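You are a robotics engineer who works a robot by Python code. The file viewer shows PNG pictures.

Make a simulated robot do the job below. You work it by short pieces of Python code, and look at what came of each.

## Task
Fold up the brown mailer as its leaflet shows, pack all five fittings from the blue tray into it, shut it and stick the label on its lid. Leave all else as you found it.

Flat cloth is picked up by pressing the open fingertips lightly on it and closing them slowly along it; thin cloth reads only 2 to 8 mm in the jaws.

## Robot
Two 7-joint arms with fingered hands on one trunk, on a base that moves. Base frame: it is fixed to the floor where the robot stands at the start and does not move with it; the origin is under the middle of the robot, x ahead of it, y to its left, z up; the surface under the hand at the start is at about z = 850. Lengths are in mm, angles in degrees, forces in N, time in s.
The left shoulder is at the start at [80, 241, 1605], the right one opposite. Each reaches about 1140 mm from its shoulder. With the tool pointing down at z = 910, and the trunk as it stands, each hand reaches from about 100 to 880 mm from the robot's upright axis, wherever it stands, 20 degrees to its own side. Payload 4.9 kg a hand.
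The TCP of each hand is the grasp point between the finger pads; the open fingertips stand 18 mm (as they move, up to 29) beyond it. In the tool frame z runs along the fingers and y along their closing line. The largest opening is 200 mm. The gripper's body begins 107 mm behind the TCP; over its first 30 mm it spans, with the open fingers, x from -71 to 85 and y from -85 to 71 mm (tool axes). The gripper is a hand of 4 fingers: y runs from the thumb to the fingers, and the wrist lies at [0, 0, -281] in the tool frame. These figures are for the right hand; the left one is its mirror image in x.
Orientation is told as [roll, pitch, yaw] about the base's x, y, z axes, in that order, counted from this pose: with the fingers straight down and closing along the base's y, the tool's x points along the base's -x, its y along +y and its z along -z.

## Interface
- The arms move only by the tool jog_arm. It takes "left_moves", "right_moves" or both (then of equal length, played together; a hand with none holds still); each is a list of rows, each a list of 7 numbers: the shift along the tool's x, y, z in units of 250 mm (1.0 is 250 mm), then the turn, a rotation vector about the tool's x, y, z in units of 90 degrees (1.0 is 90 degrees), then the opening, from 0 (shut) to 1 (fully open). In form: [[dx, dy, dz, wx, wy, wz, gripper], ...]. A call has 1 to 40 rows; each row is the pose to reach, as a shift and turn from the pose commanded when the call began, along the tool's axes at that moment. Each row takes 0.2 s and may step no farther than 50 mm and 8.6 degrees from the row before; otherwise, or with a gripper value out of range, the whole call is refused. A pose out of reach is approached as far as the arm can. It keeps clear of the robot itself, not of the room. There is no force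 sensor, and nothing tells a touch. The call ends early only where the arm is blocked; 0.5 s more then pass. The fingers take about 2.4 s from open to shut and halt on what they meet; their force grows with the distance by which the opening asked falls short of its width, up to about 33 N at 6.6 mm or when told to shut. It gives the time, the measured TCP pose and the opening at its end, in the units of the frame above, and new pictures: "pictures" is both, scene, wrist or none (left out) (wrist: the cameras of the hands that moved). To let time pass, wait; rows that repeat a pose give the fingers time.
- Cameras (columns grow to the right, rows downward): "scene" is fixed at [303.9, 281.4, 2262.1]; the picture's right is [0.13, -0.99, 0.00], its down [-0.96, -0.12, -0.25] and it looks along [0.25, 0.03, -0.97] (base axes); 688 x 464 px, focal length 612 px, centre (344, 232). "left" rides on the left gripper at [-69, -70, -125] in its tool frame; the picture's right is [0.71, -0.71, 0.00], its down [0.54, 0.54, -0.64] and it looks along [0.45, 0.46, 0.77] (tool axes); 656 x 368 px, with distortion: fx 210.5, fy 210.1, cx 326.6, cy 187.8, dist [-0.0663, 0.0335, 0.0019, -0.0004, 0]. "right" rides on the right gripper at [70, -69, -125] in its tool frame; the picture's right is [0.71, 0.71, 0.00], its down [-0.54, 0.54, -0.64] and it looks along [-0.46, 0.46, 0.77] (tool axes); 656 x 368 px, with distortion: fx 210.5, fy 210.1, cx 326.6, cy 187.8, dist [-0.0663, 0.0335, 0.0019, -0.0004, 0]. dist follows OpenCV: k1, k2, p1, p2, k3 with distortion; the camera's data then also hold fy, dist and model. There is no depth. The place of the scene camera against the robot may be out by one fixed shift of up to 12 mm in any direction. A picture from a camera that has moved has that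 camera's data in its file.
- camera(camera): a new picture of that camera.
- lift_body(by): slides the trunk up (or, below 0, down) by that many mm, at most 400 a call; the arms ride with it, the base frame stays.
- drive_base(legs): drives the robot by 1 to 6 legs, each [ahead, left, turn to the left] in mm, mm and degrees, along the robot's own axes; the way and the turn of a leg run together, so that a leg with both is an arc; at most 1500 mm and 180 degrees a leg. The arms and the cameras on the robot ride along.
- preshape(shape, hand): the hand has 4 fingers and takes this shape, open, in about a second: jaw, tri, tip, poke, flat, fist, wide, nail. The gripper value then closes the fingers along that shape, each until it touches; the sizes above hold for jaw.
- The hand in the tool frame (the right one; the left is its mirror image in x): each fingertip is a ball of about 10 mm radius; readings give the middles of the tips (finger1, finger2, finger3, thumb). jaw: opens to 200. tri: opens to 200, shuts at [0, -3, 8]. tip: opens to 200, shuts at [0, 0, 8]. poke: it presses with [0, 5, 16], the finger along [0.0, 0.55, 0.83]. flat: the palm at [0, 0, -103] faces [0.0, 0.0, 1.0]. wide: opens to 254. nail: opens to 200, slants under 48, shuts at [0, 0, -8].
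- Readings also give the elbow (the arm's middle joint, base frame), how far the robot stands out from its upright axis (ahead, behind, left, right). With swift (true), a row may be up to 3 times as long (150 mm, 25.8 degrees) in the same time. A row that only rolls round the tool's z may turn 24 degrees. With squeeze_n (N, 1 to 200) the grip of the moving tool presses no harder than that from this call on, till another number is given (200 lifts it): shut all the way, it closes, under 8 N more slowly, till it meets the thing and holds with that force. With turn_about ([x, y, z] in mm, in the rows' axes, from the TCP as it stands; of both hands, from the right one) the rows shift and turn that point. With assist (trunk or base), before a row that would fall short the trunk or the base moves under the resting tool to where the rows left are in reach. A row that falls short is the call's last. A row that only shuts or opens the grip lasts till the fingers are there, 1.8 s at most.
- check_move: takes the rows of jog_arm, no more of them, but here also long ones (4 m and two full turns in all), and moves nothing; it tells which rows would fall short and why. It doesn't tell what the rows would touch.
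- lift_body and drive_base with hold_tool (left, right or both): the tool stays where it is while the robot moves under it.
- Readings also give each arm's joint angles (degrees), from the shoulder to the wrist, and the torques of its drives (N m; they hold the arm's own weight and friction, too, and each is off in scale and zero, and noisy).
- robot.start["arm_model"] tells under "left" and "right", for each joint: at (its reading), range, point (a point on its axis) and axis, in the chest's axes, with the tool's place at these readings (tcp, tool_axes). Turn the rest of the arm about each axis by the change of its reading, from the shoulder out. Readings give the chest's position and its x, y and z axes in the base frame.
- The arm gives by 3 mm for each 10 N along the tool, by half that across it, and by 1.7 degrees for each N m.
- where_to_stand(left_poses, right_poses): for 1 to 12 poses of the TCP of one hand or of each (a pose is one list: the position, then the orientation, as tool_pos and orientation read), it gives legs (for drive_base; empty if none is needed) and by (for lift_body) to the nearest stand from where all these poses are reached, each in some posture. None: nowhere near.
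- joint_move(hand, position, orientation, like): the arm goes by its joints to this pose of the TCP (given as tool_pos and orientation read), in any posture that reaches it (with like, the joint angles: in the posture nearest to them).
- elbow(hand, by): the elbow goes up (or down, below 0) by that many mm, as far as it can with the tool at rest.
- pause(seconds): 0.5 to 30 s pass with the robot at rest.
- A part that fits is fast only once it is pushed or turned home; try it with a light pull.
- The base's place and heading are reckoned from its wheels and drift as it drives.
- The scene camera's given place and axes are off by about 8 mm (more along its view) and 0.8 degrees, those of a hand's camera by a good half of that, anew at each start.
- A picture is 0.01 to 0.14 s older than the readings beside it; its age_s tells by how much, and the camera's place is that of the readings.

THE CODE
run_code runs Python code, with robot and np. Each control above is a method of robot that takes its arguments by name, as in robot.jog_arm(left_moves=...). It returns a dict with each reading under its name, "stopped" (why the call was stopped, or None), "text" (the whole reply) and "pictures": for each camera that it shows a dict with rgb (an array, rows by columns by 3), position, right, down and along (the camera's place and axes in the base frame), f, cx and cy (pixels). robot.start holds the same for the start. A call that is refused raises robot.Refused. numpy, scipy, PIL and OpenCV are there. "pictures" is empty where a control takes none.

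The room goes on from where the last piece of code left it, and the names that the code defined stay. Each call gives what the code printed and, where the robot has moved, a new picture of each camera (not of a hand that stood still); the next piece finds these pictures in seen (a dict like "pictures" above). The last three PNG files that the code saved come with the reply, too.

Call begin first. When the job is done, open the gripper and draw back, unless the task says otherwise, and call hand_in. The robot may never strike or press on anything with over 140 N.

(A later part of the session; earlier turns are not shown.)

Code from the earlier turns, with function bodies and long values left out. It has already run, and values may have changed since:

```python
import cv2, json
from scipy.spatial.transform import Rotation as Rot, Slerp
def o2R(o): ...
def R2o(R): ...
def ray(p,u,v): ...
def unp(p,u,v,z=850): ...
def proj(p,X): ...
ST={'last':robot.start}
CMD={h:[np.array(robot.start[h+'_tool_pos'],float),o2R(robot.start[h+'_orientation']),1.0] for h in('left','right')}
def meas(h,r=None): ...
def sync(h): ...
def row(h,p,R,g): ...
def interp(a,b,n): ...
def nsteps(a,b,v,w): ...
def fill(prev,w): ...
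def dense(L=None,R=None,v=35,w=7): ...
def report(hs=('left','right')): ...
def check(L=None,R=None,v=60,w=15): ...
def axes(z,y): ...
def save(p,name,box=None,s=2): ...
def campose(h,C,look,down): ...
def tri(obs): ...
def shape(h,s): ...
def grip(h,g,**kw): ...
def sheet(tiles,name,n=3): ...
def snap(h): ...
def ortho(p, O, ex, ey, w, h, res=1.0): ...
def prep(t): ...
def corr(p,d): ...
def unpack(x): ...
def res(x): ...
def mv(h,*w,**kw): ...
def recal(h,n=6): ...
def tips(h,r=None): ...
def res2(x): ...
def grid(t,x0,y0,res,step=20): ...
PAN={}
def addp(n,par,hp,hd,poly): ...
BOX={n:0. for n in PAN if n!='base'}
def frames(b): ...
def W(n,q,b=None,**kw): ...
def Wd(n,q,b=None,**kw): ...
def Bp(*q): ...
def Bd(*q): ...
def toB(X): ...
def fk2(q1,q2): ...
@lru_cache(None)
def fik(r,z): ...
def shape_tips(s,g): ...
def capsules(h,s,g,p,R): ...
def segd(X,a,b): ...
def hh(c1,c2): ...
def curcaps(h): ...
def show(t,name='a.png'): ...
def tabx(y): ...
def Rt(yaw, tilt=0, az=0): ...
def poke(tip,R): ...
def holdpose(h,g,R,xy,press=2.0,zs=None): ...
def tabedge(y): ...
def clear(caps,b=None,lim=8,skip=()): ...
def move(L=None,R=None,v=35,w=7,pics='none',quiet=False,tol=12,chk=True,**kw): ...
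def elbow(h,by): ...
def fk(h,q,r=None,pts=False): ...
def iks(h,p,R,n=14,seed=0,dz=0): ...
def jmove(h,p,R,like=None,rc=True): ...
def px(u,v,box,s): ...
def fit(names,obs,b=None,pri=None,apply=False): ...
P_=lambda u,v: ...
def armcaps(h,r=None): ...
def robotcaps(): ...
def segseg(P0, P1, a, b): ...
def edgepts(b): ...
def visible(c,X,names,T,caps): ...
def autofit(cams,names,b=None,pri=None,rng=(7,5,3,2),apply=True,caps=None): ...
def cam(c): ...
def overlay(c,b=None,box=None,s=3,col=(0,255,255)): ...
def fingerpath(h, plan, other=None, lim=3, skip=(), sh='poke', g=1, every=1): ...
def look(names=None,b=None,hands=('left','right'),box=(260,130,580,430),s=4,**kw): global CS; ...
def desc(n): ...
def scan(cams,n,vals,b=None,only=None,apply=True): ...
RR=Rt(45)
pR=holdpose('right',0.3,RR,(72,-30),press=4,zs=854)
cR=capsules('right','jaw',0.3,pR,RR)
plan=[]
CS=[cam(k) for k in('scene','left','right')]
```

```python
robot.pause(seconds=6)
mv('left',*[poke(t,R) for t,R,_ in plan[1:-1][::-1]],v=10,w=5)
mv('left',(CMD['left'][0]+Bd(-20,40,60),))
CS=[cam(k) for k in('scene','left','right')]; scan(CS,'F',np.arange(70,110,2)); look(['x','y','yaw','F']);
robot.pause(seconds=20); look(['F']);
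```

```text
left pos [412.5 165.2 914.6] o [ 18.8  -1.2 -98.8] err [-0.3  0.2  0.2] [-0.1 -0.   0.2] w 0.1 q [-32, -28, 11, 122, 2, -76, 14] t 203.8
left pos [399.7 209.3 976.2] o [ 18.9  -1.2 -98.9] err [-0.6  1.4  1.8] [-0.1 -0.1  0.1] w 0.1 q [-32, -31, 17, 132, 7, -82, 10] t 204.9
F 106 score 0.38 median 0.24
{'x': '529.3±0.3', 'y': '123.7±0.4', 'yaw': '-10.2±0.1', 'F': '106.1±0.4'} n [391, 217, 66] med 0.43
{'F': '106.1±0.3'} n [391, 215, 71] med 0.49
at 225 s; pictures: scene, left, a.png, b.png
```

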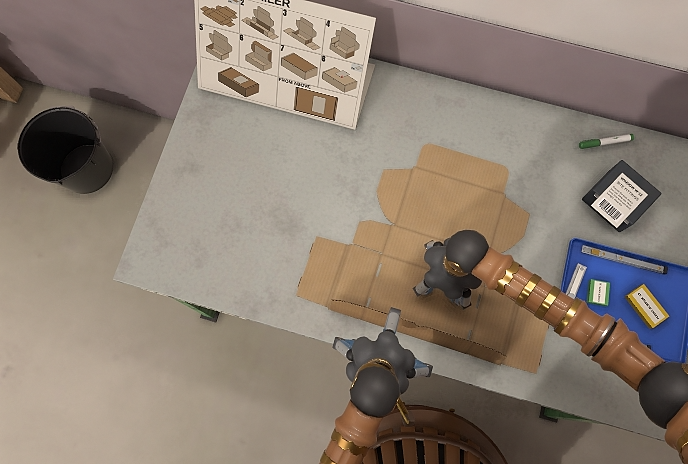

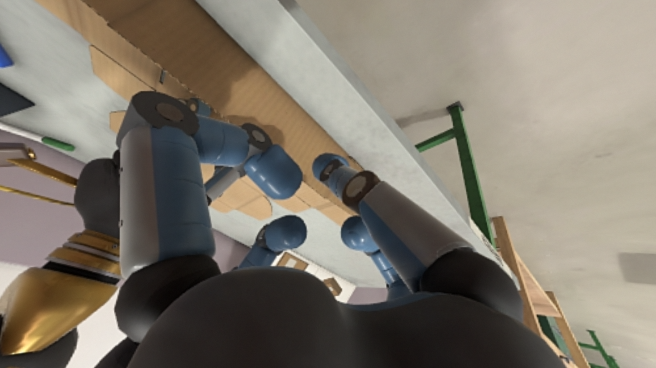

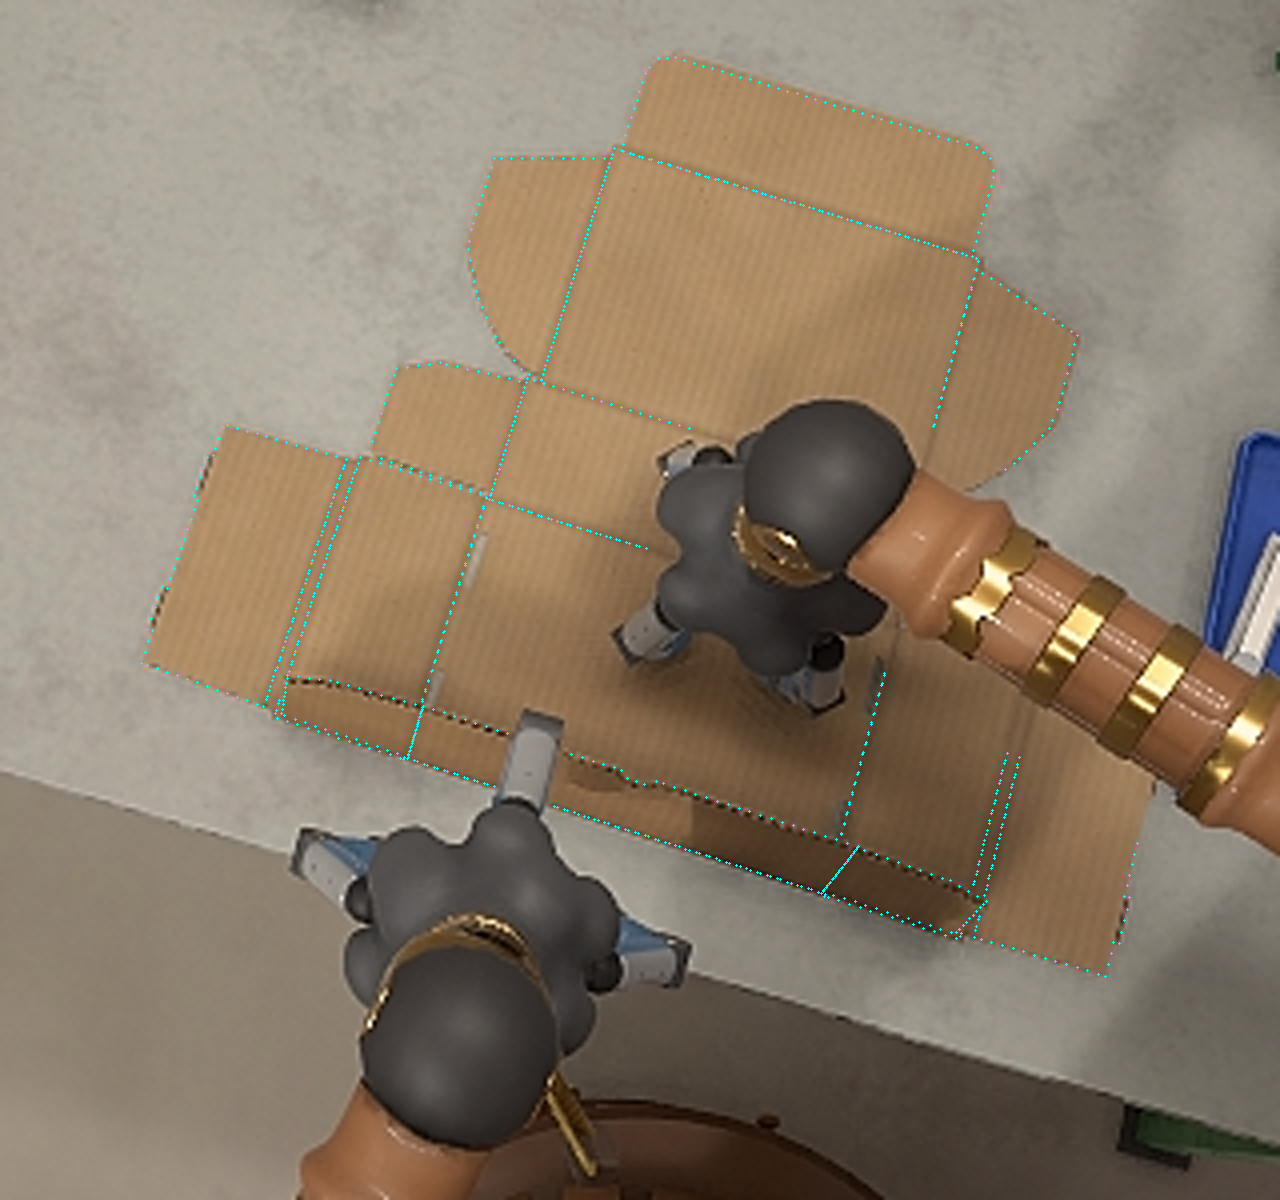

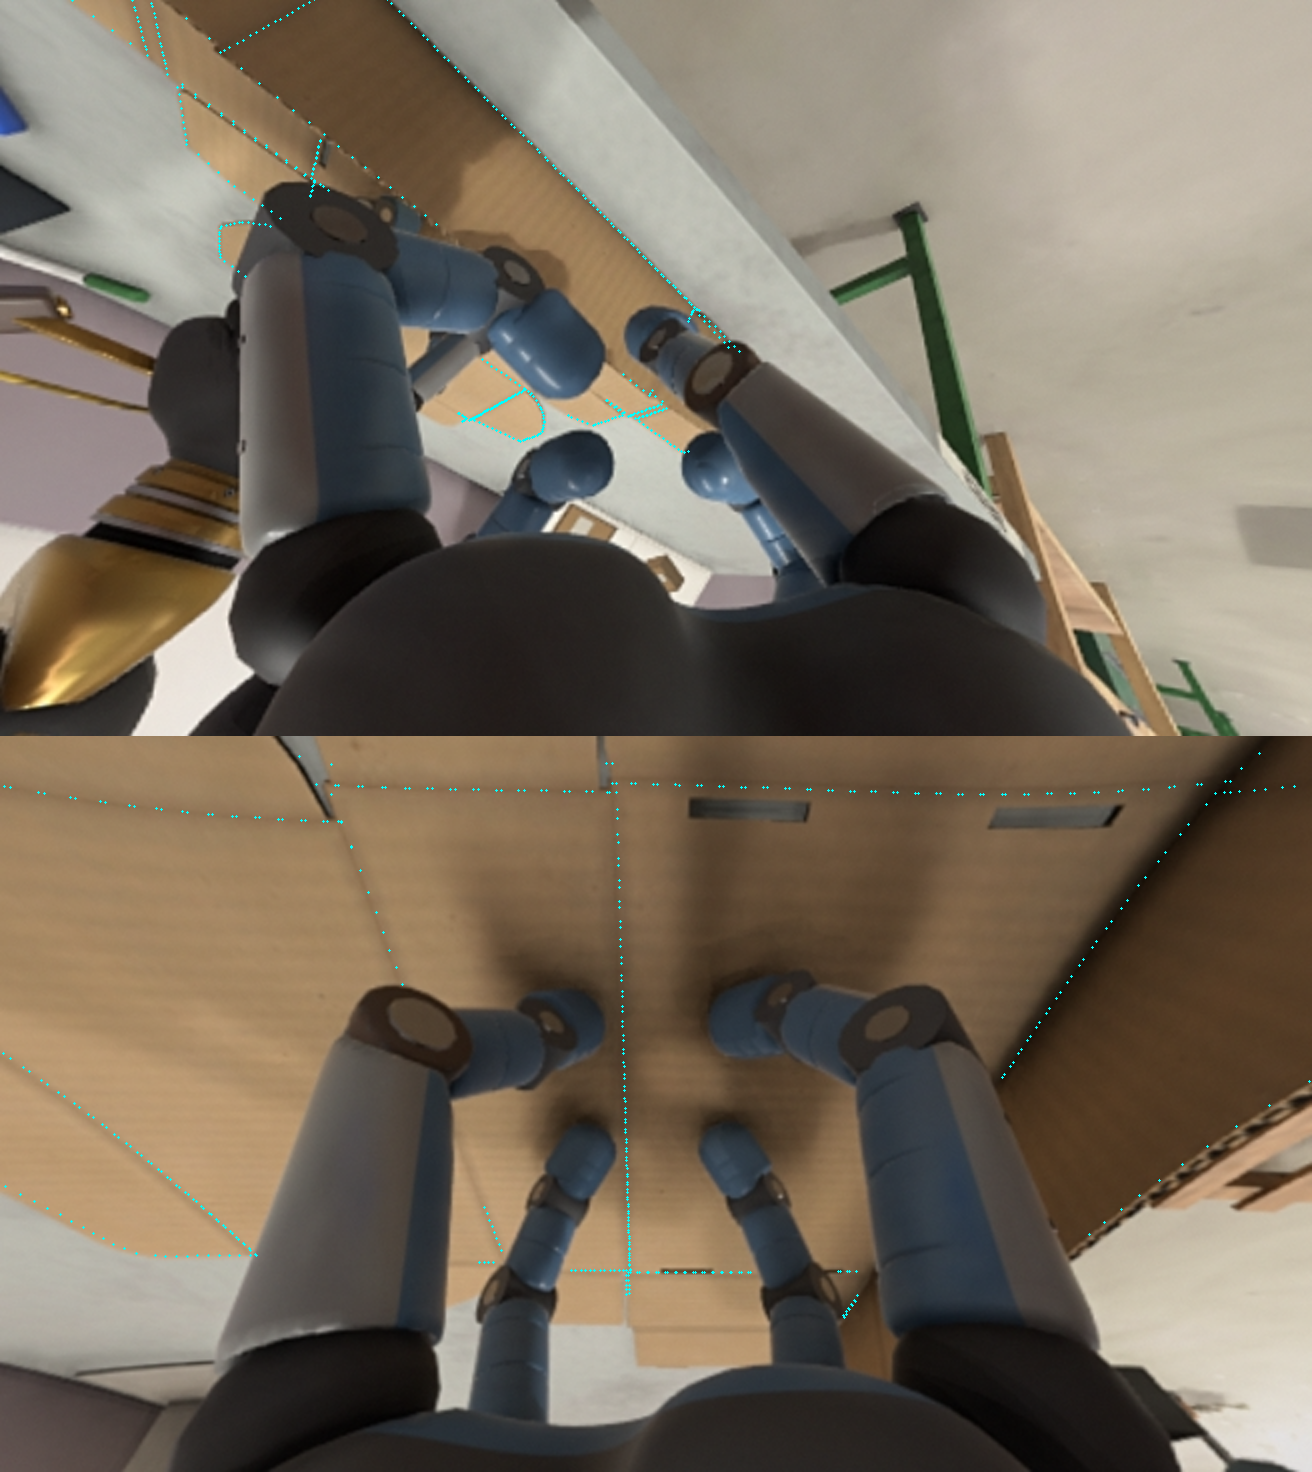

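```python
def Rc(h,z,cd,box=True):
    z=np.array(z,float); cd=np.array(cd,float)
    if box: Rb=Rot.from_euler('z',BOX['yaw'],degrees=True).as_matrix(); z=Rb@z; cd=Rb@cd
    A=axes(z,cd); k=np.array([1 if h=='right' else -1,-1,0])/np.sqrt(2)
    return A@axes([0,0,1],k).T
def zd(tilt,az): t,a=np.radians([tilt,az]); return np.array([np.sin(t)*np.cos(a),np.sin(t)*np.sin(a),-np.cos(t)])
def at(tip,R,g=None): return (np.array(tip)-R@[0,0,8],R,g)
mv('left',(CMD['left'][0]+Bd(0,250,60),))
shape('left','jaw'); grip('left',0)
RL=Rc('left',zd(62,-90),[0,0,1]); tL=Bp(245,260,70)
check(L=[at(tL+[-100,0,80],RL),at(tL,RL),at(Bp(245,150,30),RL)])
print(clear(capsules('left','jaw',0,*at(Bp(245,150,30),RL)[:2]),lim=15))
# pinch of the front wall
RP=Rc('right',zd(8,180),[-1,0,0]); tP=W('F',(-81-57,-35,0))
print(clear(capsules('right','jaw',0.3,*at(tP,RP)[:2]),lim=15),clear(capsules('right','jaw',0.065,*at(tP,RP)[:2]),lim=15))
check(R=[(CMD['right'][0]+[0,0,110],),at(tP+[0,0,60],RP),at(tP,RP),at(W('F',(-81-57,-35,0),F=70),Rc('right',zd(15,0),[-1,0,0]))]);
```

```text
left pos [ 444.6  453.1 1034.1] o [ 18.8  -1.2 -98.8] err [-0.1 -0.8 -0.3] [-0.1 -0.   0.2] w 0.1 q [-32, -22, 58, 125, 29, -95, -23] t 227.0
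left hand would fall short: row 6, 7, 8, 9, 10, 11 (row 6: the arm is stretched; short by 23.0 mm and 6.0 degrees; the last pose is in reach with the trunk moved by -300.0 mm; with assist the robot looks for a place from which the rows are in reach)
left fingertips at the last pose, as now bent (base frame): [[818.0, 213.0, 902.0], [822.0, 235.0, 861.0], [776.0, 243.0, 861.0], [772.0, 221.0, 902.0]]
{'f2b/WL': 9.8, 'f2tip/WL': 9.8, 'f3b/WL': 9.8, 'f3tip/WL': 9.8, 'f2b/table': 12.2, 'f2tip/table': 12.2, 'f3b/table': 12.2, 'f3tip/table': 12.2}
{} {'f1tip/F': 0.6, 'f2b/F': 11.2, 'f2tip/F': 0.6, 'f3b/F': 11.2, 'f3tip/F': 0.6, 'thtip/F': 0.6}
every row is in reach
right fingertips at the last pose, as now bent (base frame): [[401.0, 140.0, 899.0], [455.0, 131.0, 913.0], [445.0, 75.0, 913.0], [391.0, 84.0, 898.0]]
at 234 s; pictures: scene, left
```

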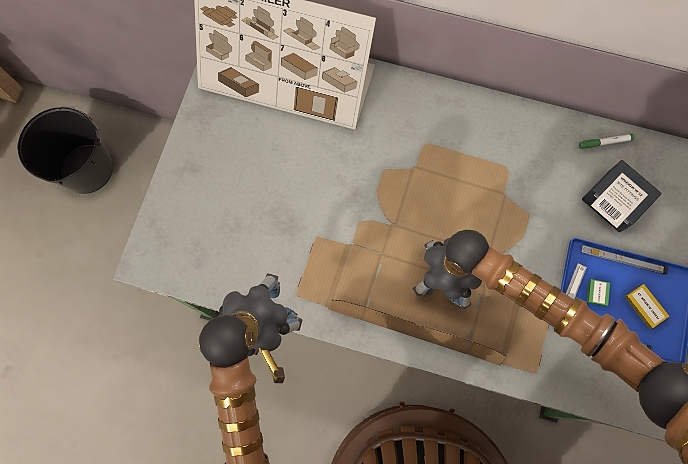

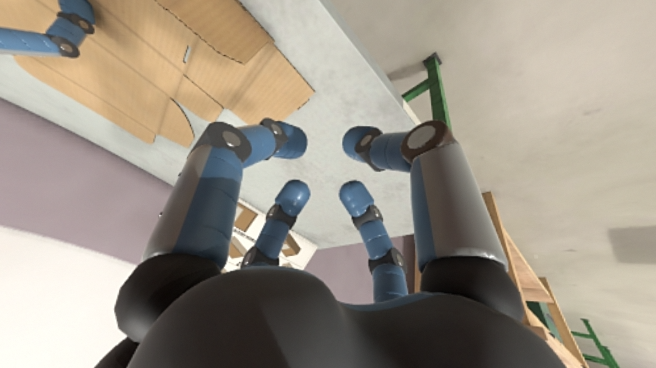

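```python
p=CMD['right'][0]+[0,0,2]
mv('right',(p,),v=3)
Rn=Rot.from_euler('z',6,degrees=True).as_matrix()@CMD['right'][1]
mv('right',(p+[-30,35,0],Rn),v=6,w=1.5)
mv('right',(CMD['right'][0]+[0,0,30],),v=10)
mv('right',(CMD['right'][0]+[0,0,120],))
def lift(by):
    r=robot.lift_body(by=by); ST['last']=r
    for h in CMD: sync(h)
    report(); print(r['chest position'],r['stopped'])
mv('left',(CMD['left'][0]+[100,0,0],))
d=Rot.from_euler('z',6,degrees=True).as_matrix()@(np.array([BOX['x'],BOX['y'],0])-p*[1,1,0])+p*[1,1,0]+[-30,35,0]
look(['x','y','yaw','F'],{'x':d[0],'y':d[1],'yaw':BOX['yaw']+6},rng=(10,7,5,3,2));
```

```text
right pos [589.1  82.4 872.3] o [ 0.2 -0.1 36.5] err [-1.6  0.7  2.3] [0.2 0.  0.3] w 59.3 q [11, 38, -82, 71, 39, -80, -66] t 235.6
right pos [557.8 116.6 873.5] o [ 0.   0.1 42.3] err [-2.9 -0.1  3.5] [-0.1  0.1  0.1] w 60.4 q [8, 39, -84, 71, 40, -80, -67] t 237.7
right pos [559.4 117.5 899.4] o [ 0.1  0.  42.3] err [-1.3  0.8 -0.6] [0.1 0.1 0.1] w 60.4 q [9, 40, -83, 76, 40, -83, -66] t 238.8
right pos [ 558.8  117.7 1019.7] o [ 0.2  0.  42.3] err [-1.9  1.  -0.3] [0.1 0.1 0.1] w 60.4 q [12, 44, -81, 90, 44, -96, -61] t 240.1
left pos [ 545.5  454.1 1033.3] o [ 18.8  -1.3 -98.9] err [ 0.8  0.2 -1.1] [-0.2 -0.   0.1] w 0.0 q [-40, 4, 74, 115, 11, -102, -40] t 241.2
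{'x': '493.2±0.7', 'y': '128.3±0.9', 'yaw': '0.4±0.2', 'F': '118.9±1.0'} n [109, 23, 49] med 1.11
at 241 s; pictures: scene, right, left, a.png, b.png
```

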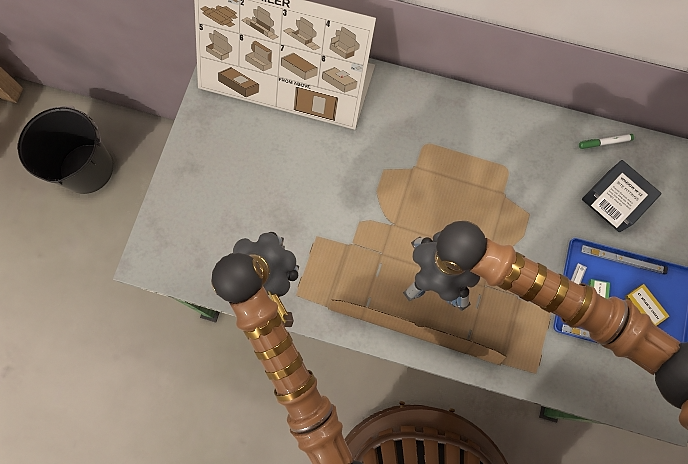

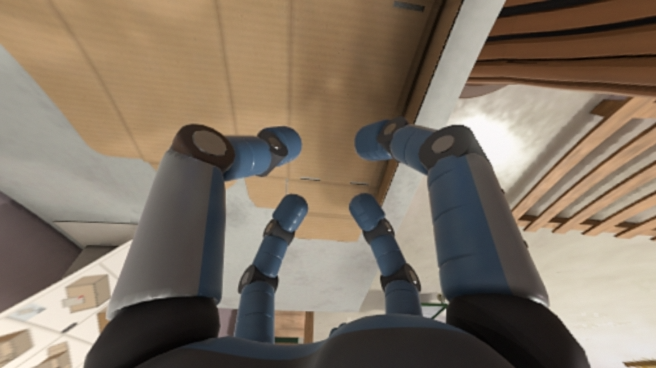

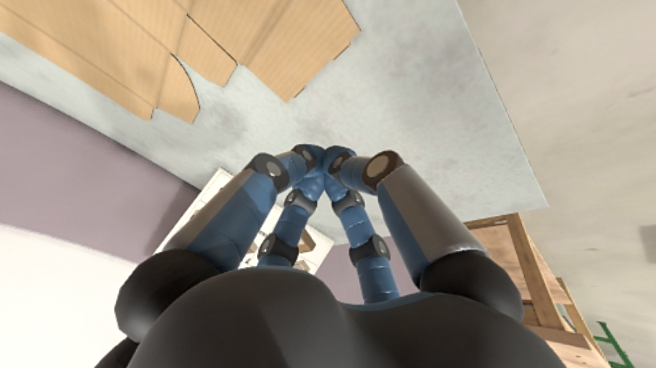

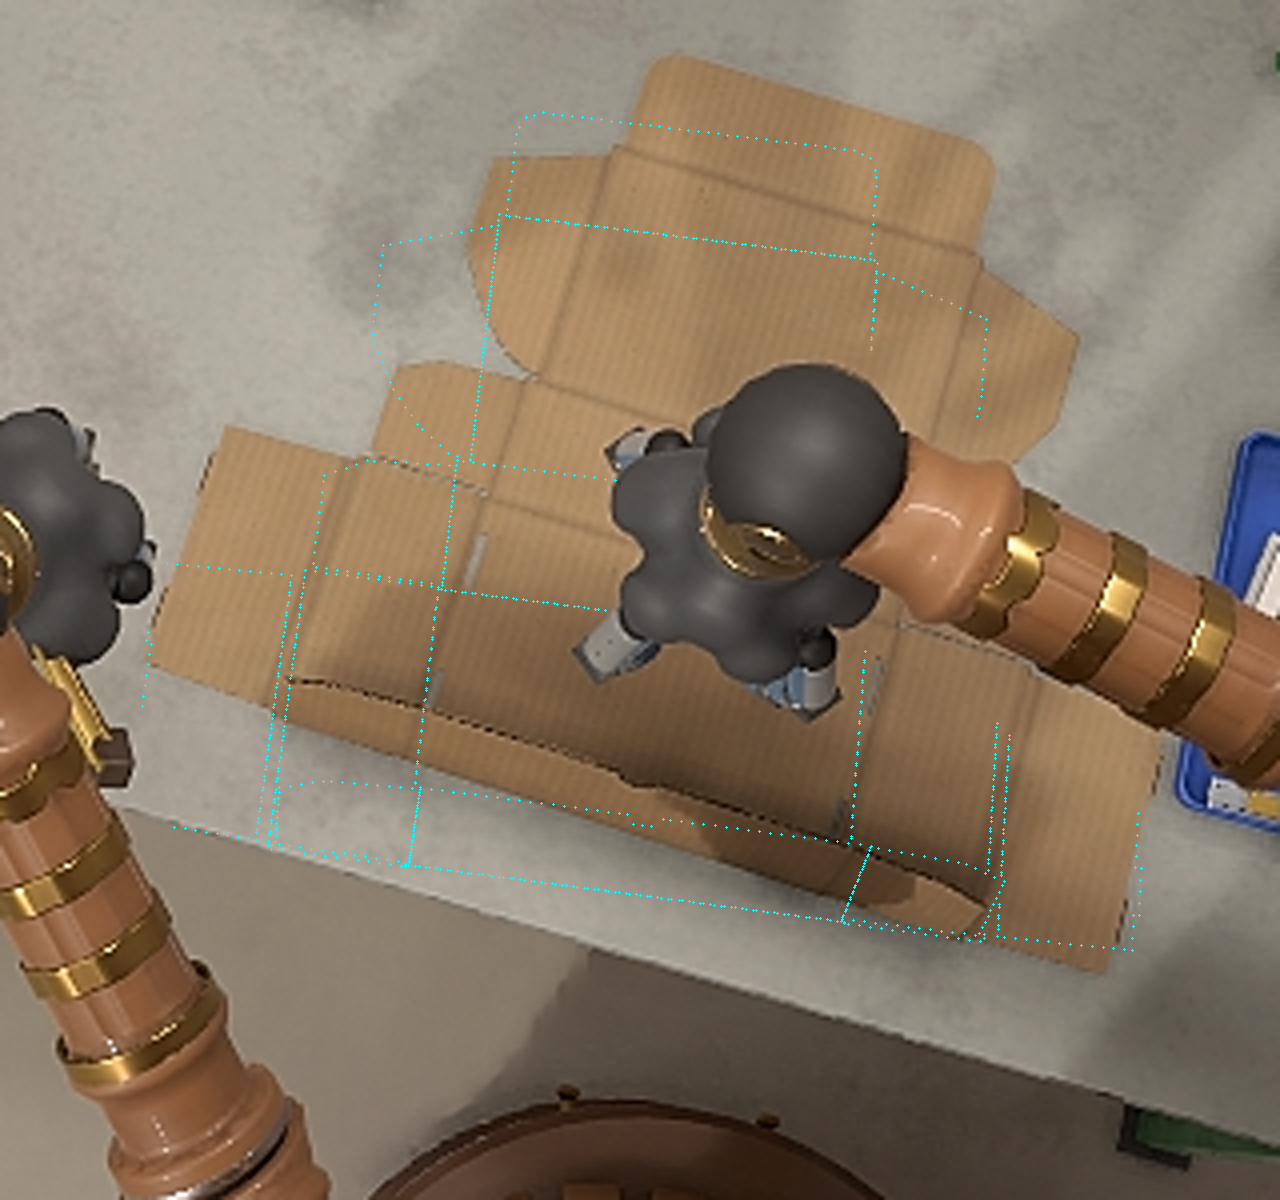

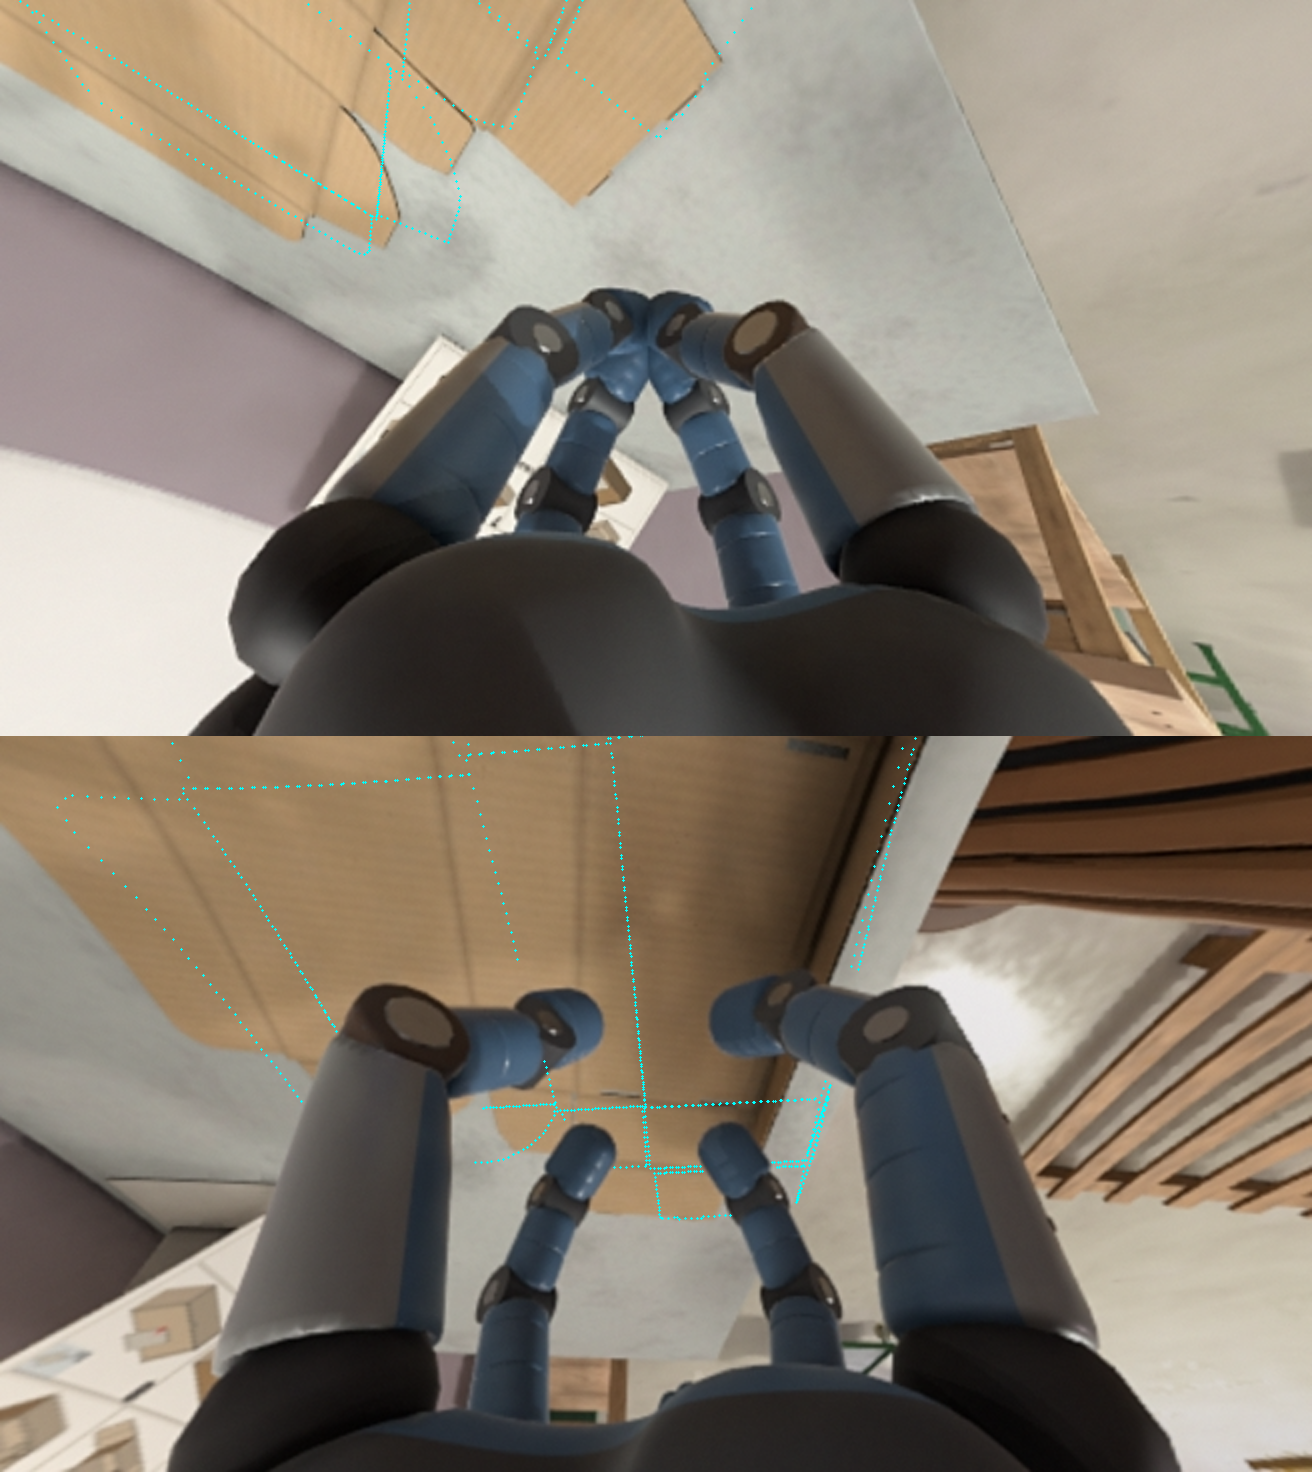

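```python
BOX.update(x=529.3,y=123.7,yaw=-10.2,F=106.); autofit(CS,['x','y','yaw','F'])
RP=Rc('right',zd(8,180),[-1,0,0]); tP=W('F',(-81-55,-35,0))
mv('right',at(tP+[0,0,60],RP,0.3))
mv('right',at(tP,RP),v=15)
mv('right',(None,None,0.0),(None,None,0.0),squeeze_n=15); print(ST['last']['right_fingertips'])
look(['x','y','yaw','F'],hands=['right']);
```

```text
{'x': '529.7±0.3', 'y': '124.3±0.4', 'yaw': '-10.3±0.1', 'F': '103.3±0.4'} n [399, 160, 148] med 0.69
right pos [455.9 102.3 973.8] o [ -5.6   5.6 -55.6] err [-1.4  0.3  0.9] [ 0.  -0.1  0. ] w 60.4 q [12, 20, -65, 96, 26, -107, 23] t 244.5
right pos [456.  101.8 912. ] o [ -5.8   5.7 -55.4] err [-1.3 -0.2 -0.9] [-0.   0.1  0.2] w 60.4 q [12, 18, -65, 89, 24, -100, 20] t 245.7
right pos [455.7 102.  912.4] o [ -5.6   5.8 -55.4] err [-1.6  0.  -0.5] [0.2 0.  0.2] w 6.9 q [12, 18, -65, 89, 24, -100, 20] t 248.4
[[11.0, -1.1, 6.7], [-1.2, 11.9, 7.3], [-12.5, 0.3, 7.8], [-0.4, -12.0, 7.0]]
{'x': '529.8±0.2', 'y': '122.3±0.4', 'yaw': '-10.1±0.1', 'F': '103.7±0.5'} n [378, 193] med 0.4
at 248 s; pictures: scene, right, a.png, b.png
```

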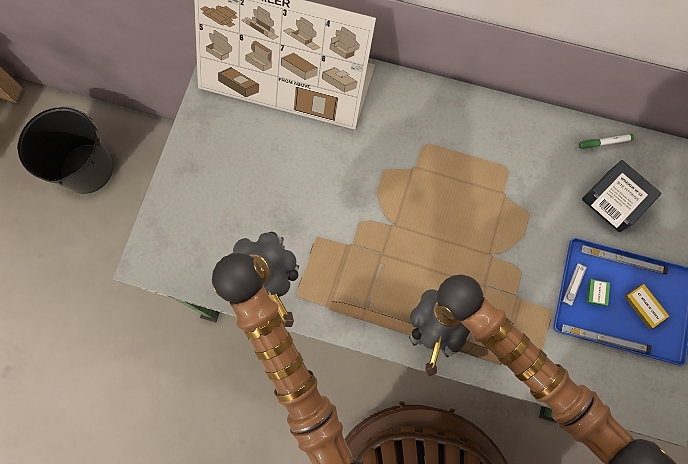

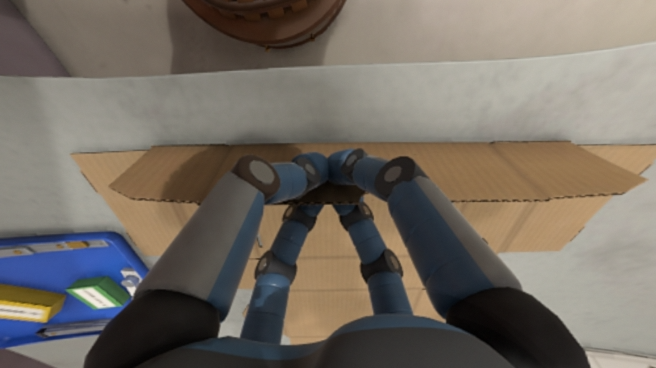

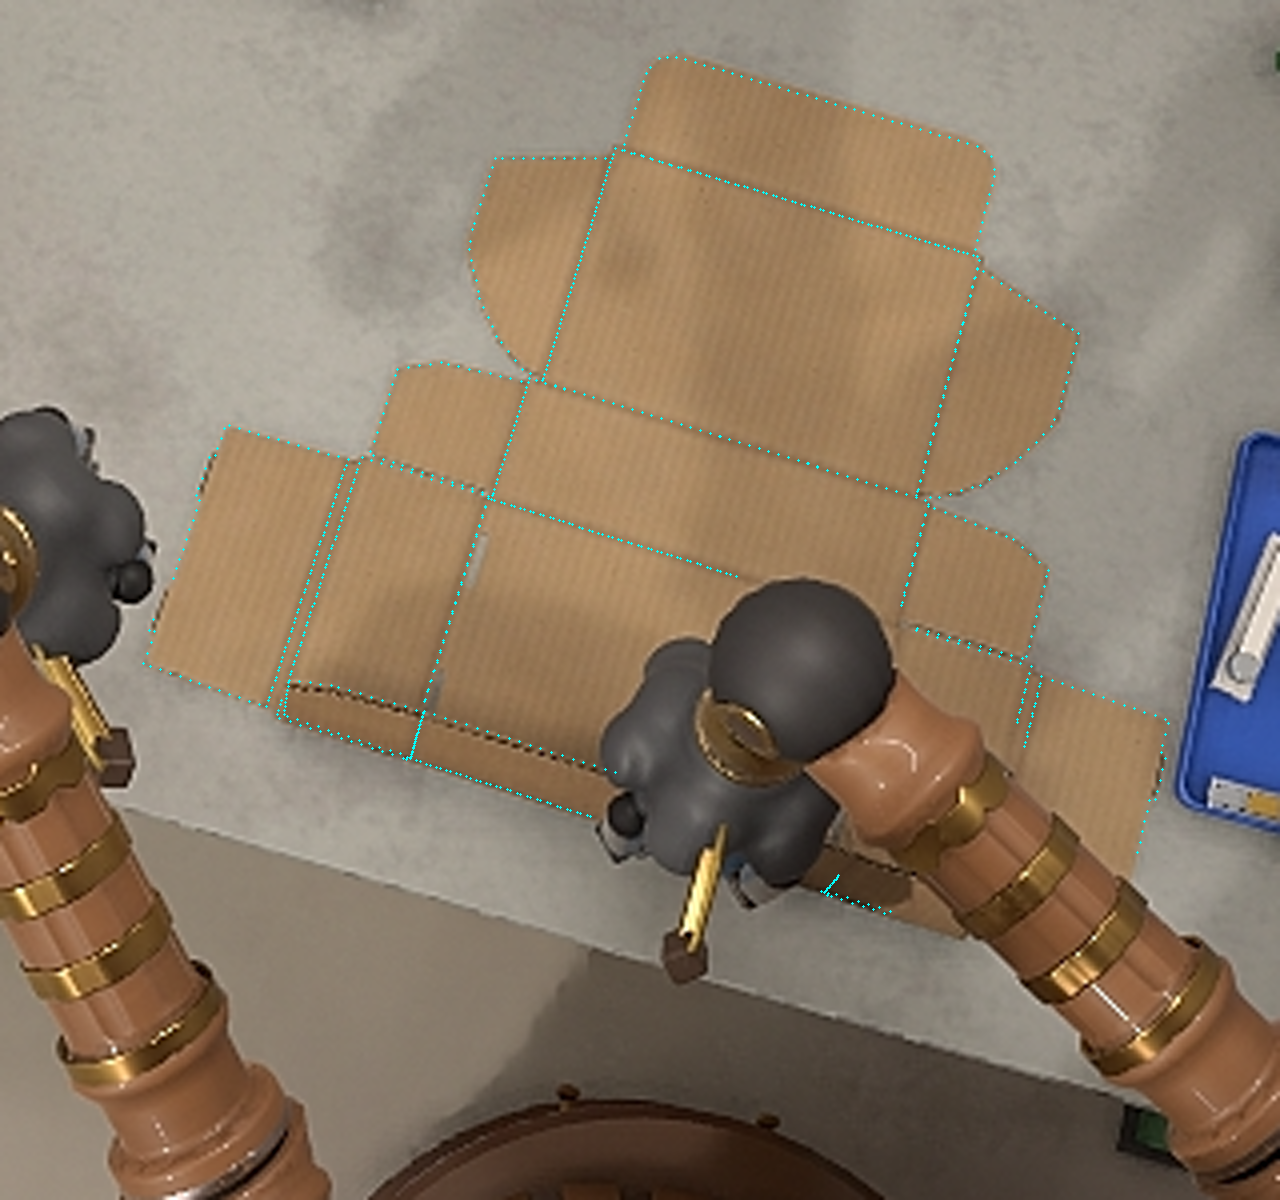

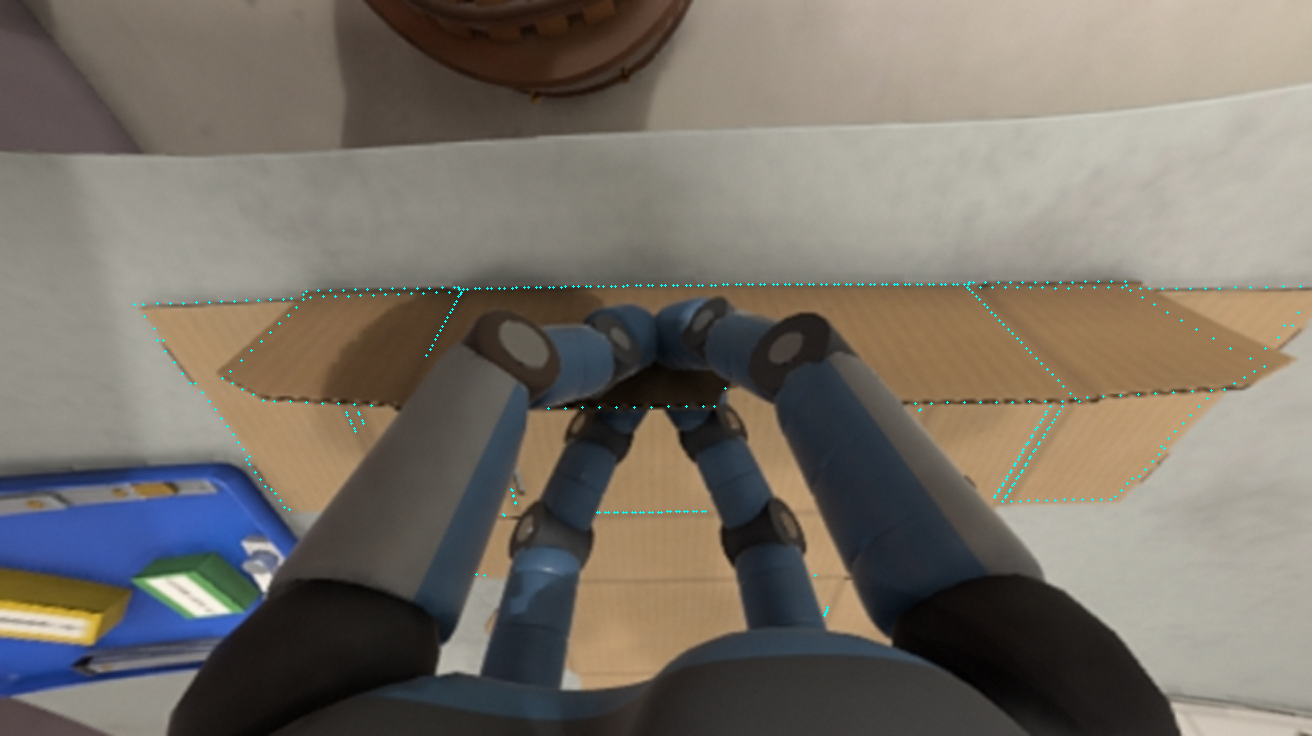

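```python
def carry(h,x,y,yaw,up=3,v=8):
    p,R,_=CMD[h]; Rz=Rot.from_euler('z',yaw-BOX['yaw'],degrees=True).as_matrix(); c0=np.array([BOX['x'],BOX['y'],0]); 
    pn=Rz@(p-c0)+[x,y,0]
    mv(h,(p+[0,0,up],),(pn+[0,0,up],Rz@R),(pn,),v=v,w=2); BOX.update(x=x,y=y,yaw=yaw)
carry('right',492,165,-6)
def lift(by,hold='both'):
    r=robot.lift_body(by=by,**({'hold_tool':hold} if hold else {})); ST['last']=r; report()
    for h in CMD: sync(h)
    print(r['chest position'],r['stopped'])
lift(-170)
def relocate(c,rng=24,yr=6):
    # coarse search for x, y, yaw on the scene picture
    b=dict(BOX); EP=edgepts(b); T=frames(b); nm=np.array([e[0] for e in EP])
    X=np.array([T[k][0]@q+T[k][1] for k,q,_ in EP]); Dd=np.array([T[k][0]@d for k,_,d in EP]); ok=visible(c,X,nm,T,c['caps']); X=X[ok]; Dd=Dd[ok]
    im=cv2.GaussianBlur(np.log(c['rgb'].astype(np.float32)+15),(0,0),0.8); best=(-1,); c0=np.array([b['x'],b['y'],0])
    for a in np.arange(-yr,yr+.1,1):
        Rz=Rot.from_euler('z',a,degrees=True).as_matrix(); X1=(X-c0)@Rz.T+c0; t=proj(c,X1+Dd@Rz.T)-proj(c,X1); t/=np.linalg.norm(t,axis=1)[:,None]+1e-9; N=np.c_[-t[:,1],t[:,0]]
        for dx in np.arange(-rng,rng+.1,3):
            for dy in np.arange(-rng,rng+.1,3):
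                U=proj(c,X1+[dx,dy,0]); S=np.stack([U-1.3*N,U+1.3*N],1).astype(np.float32); G=cv2.remap(im,S[...,0],S[...,1],cv2.INTER_LINEAR); g=G[:,1]-G[:,0]
                s=np.minimum(np.abs(g.mean(1))+2*np.abs(g[:,0]-g[:,2]),.4).mean()
                if s>best[0]: best=(s,dx,dy,a)
    print('relocate',np.round(best,2)); BOX['x']+=best[1]; BOX['y']+=best[2]; BOX['yaw']+=best[3]
relocate(cam('scene'))
bxs=(240,130,560,430)
look(['x','y','yaw','F'],hands=['right'],box=bxs);
```

```text
right pos [420.  139.2 913.7] o [ -5.7   5.9 -51.1] err [-1.1 -0.3  0.8] [0.2 0.2 0.4] w 6.6 q [7, 19, -67, 89, 25, -99, 23] t 250.7
left pos [ 544.9  454.  1034.1] o [ 18.7  -1.1 -98.9] err [ 0.2  0.1 -0.3] [0.  0.1 0.1] w 0.0 q [-31, 13, 70, 121, 2, -114, -47] t 252.5
right pos [420.  139.7 914.1] o [ -5.5   5.7 -51.4] err [-1.1  0.2  1.2] [ 0.1 -0.1  0.1] w 7.3 q [6, 21, -66, 98, 27, -108, 26] t 252.5
[5.0, 1.2, 1531.7] None
relocate [ 0.33  3.   -3.   -1.  ]
{'x': '494.8±0.2', 'y': '162.8±0.4', 'yaw': '-7.7±0.1', 'F': '101.7±0.6'} n [336, 202] med 0.66
at 252 s; pictures: scene, right, a.png, b.png
```

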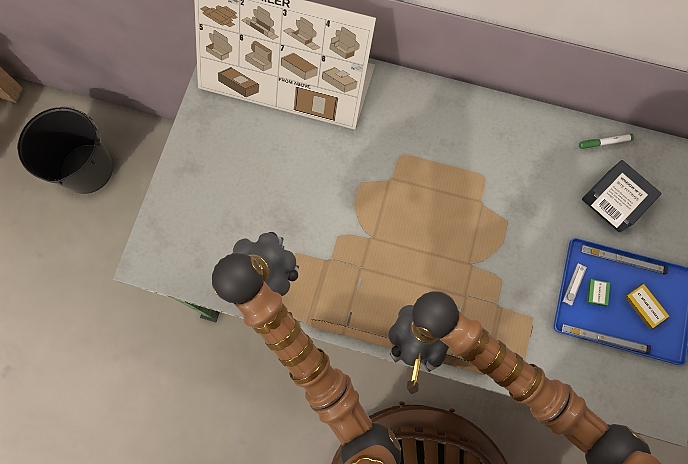

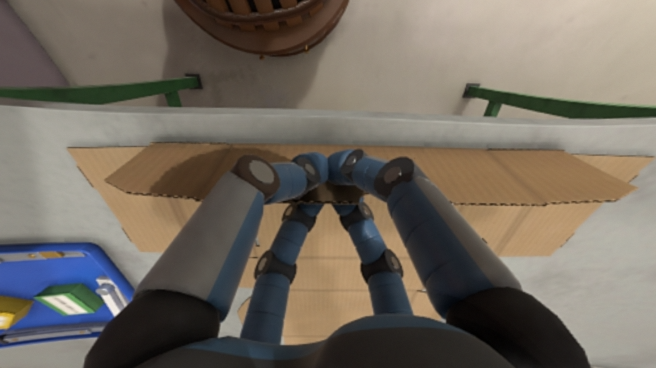

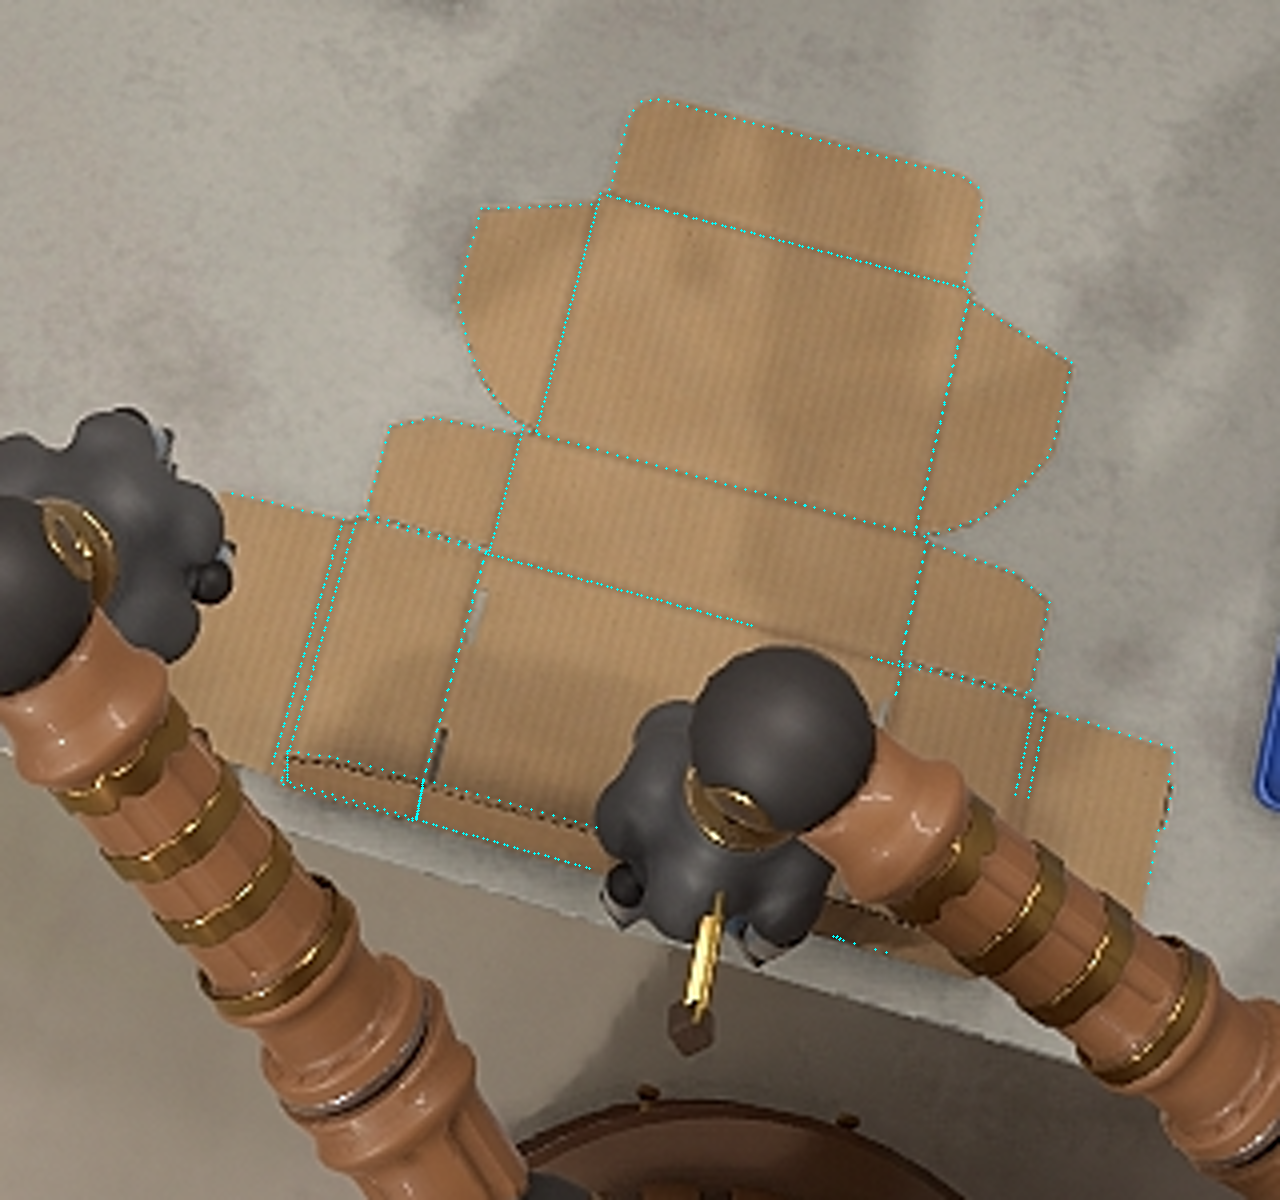

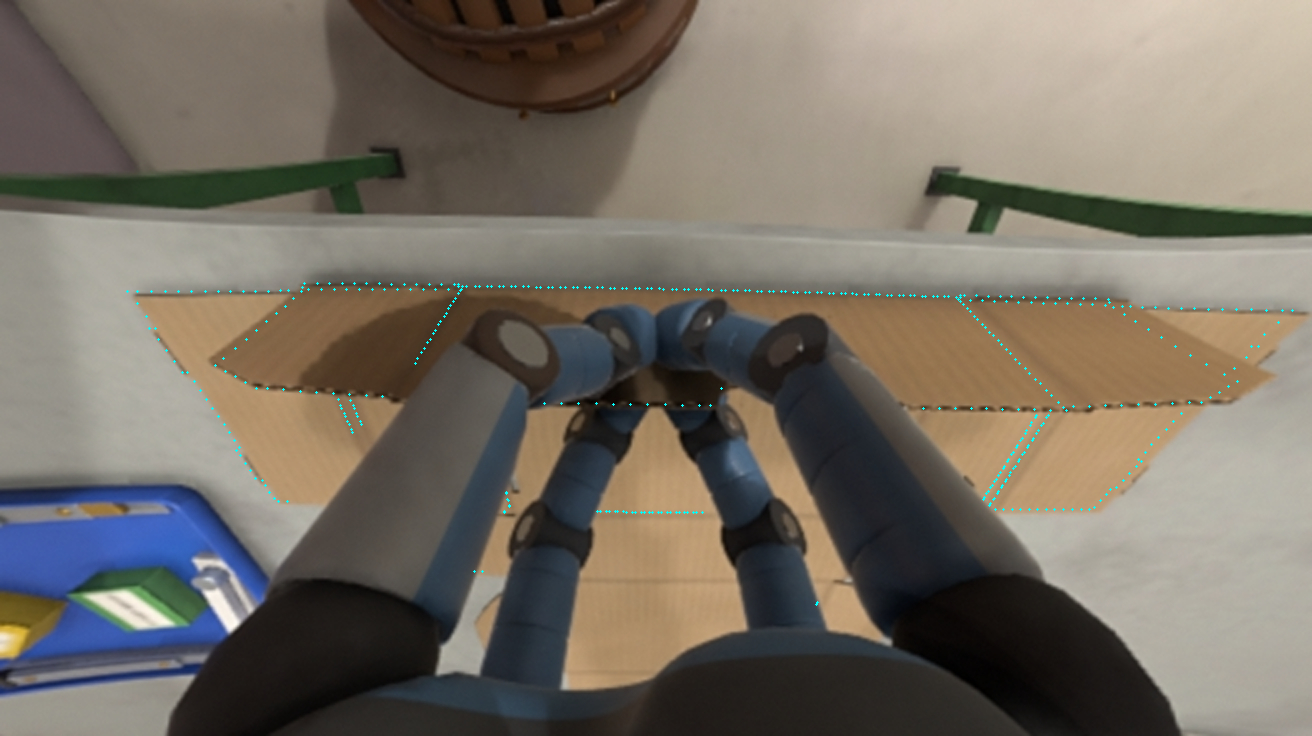

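```python
RL=Rc('left',zd(60,-70),[0,0,1])
mv('left',at([600,470,1030],RL))
lift(-110)
check(L=[at(Bp(245,240,80),RL),at(Bp(245,230,28),RL),at(Bp(245,150,28),RL)])
print(ST['last']['text'])
```

```text
left pos [ 599.8  475.7 1033.6] o [-50.5 -37.8 -14.3] err [ 1.3 -1.1 -0.4] [ 0.2 -0.1  0.1] w 0.0 q [76, 36, -53, 72, 88, -104, 42] t 260.8
left pos [ 599.4  477.  1035. ] o [-51.  -37.8 -14.1] err [0.9 0.2 1. ] [-0.2  0.  -0. ] w 0.0 q [77, 39, -50, 82, 94, -108, 55] t 263.0
right pos [418.6 140.8 913.7] o [ -5.4   5.7 -51.3] err [-1.4  1.1 -0.4] [ 0.1 -0.1  0.1] w 7.3 q [8, 33, -72, 108, 43, -115, 40] t 263.0
[4.8, 3.9, 1420.1] None
every row is in reach
left fingertips at the last pose, as now bent (base frame): [[764.0, 276.0, 884.0], [764.0, 282.0, 871.0], [751.0, 279.0, 873.0], [752.0, 273.0, 884.0]]
clock: 263.0
left_tool_pos: [599.4, 477.0, 1035.0]
left_orientation: [-51.0, -37.8, -14.1]
left_gripper_width: 0.0
left_shape: jaw
left_fingertips: [[-9.2, 0.1, 9.1], [0.5, 10.3, 10.3], [8.7, -0.2, 8.6], [0.1, -8.6, 9.1]]
left_joint angles: [76.6, 39.1, -50.1, 82.2, 93.8, -108.1, 54.6]
left_joint torques: [2.27, 37.23, 9.03, 11.73, 2.14, 0.48, 0.22]
left_elbow: [182.2, 528.4, 1089.7]
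right_tool_pos: [418.6, 140.8, 913.7]
right_orientation: [-5.4, 5.7, -51.3]
right_gripper_width: 7.3
right_shape: jaw
right_fingertips: [[9.3, -0.8, 7.3], [-1.6, 11.9, 8.2], [-12.5, 0.3, 7.8], [0.1, -11.5, 6.7]]
right_joint angles: [8.4, 32.8, -71.5, 107.7, 42.9, -115.4, 40.5]
right_joint torques: [1.13, 15.3, 6.29, 9.63, 0.34, 0.24, 0.03]
right_elbow: [336.8, -238.5, 1053.4]
trunk travel left (down, up): [-436.0, 404.0]
robot x, y, heading: [1.1, 1.6, 0.1]
stands out: [648.0, 300.0, 779.0, 326.0]
chest position: [4.8, 3.9, 1420.1]
chest axes: [[1.0, 0.0, -0.0035], [0.0, 1.0, -0.0025], [0.0035, 0.0025, 1.0]]
at 263 s; pictures: scene, left
```

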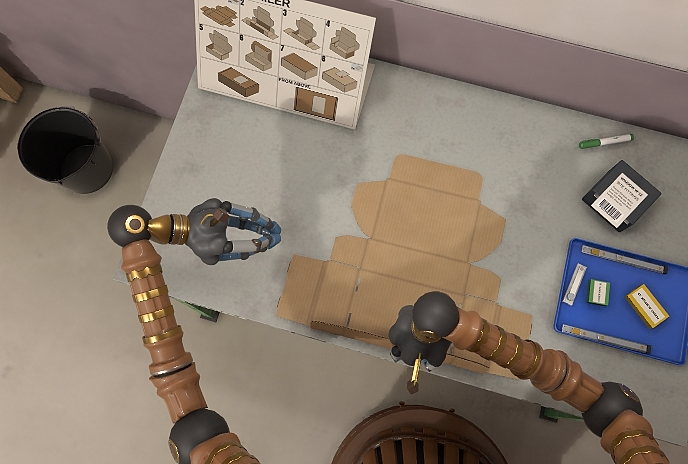

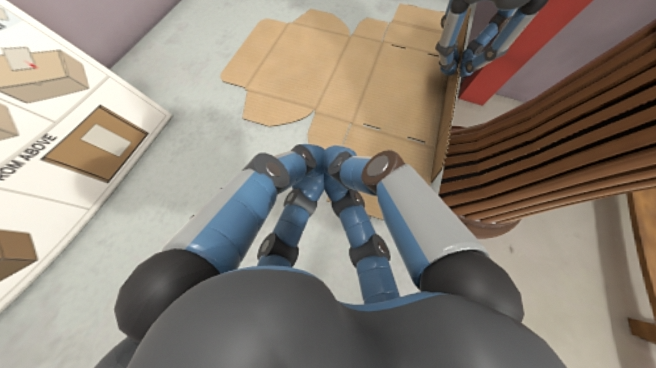

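```python
mv('left',at(Bp(245,250,90),RL),at(Bp(245,240,27),RL),v=25)
piv=Bp(-81,0,-1); ax=Bd(0,-1,0)
p0,Rr0,_=CMD['right']; p0=p0+[0,0,-4]
def rot(p,R,piv,ax,a):
    Q=Rot.from_rotvec(np.array(ax)*np.radians(a)).as_matrix(); return (piv+Q@(p-piv),Q@R)
mv('right',(p0,),v=2)
mv('right',*[rot(p0,Rr0,piv,ax,a) for a in (5,10,15,20,25)],v=4,w=2.5)
look(None,hands=['left','right'],box=bxs);
```

```text
left pos [767.9 374.1 882.2] o [-51.1 -37.8 -14.3] err [-0.3 -0.6 -0.3] [-0.3  0.  -0.3] w 0.0 q [48, 47, -50, 43, 95, -88, 34] t 265.8
right pos [419.8 139.1 911.6] o [ -5.4   5.7 -51.3] err [ 1.2 -1.7  1.9] [-0. -0. -0.] w 7.6 q [10, 35, -75, 108, 46, -113, 43] t 266.5
right pos [393.4 143.1 909.2] o [ 12.1 -12.4 -52.3] err [ 0.4 -1.1  1.5] [ 0.1 -0.1  0.1] w 8.1 q [7, 52, -100, 118, 36, -108, 69] t 268.9
at 269 s; pictures: scene, right, left, a.png, b.png
```

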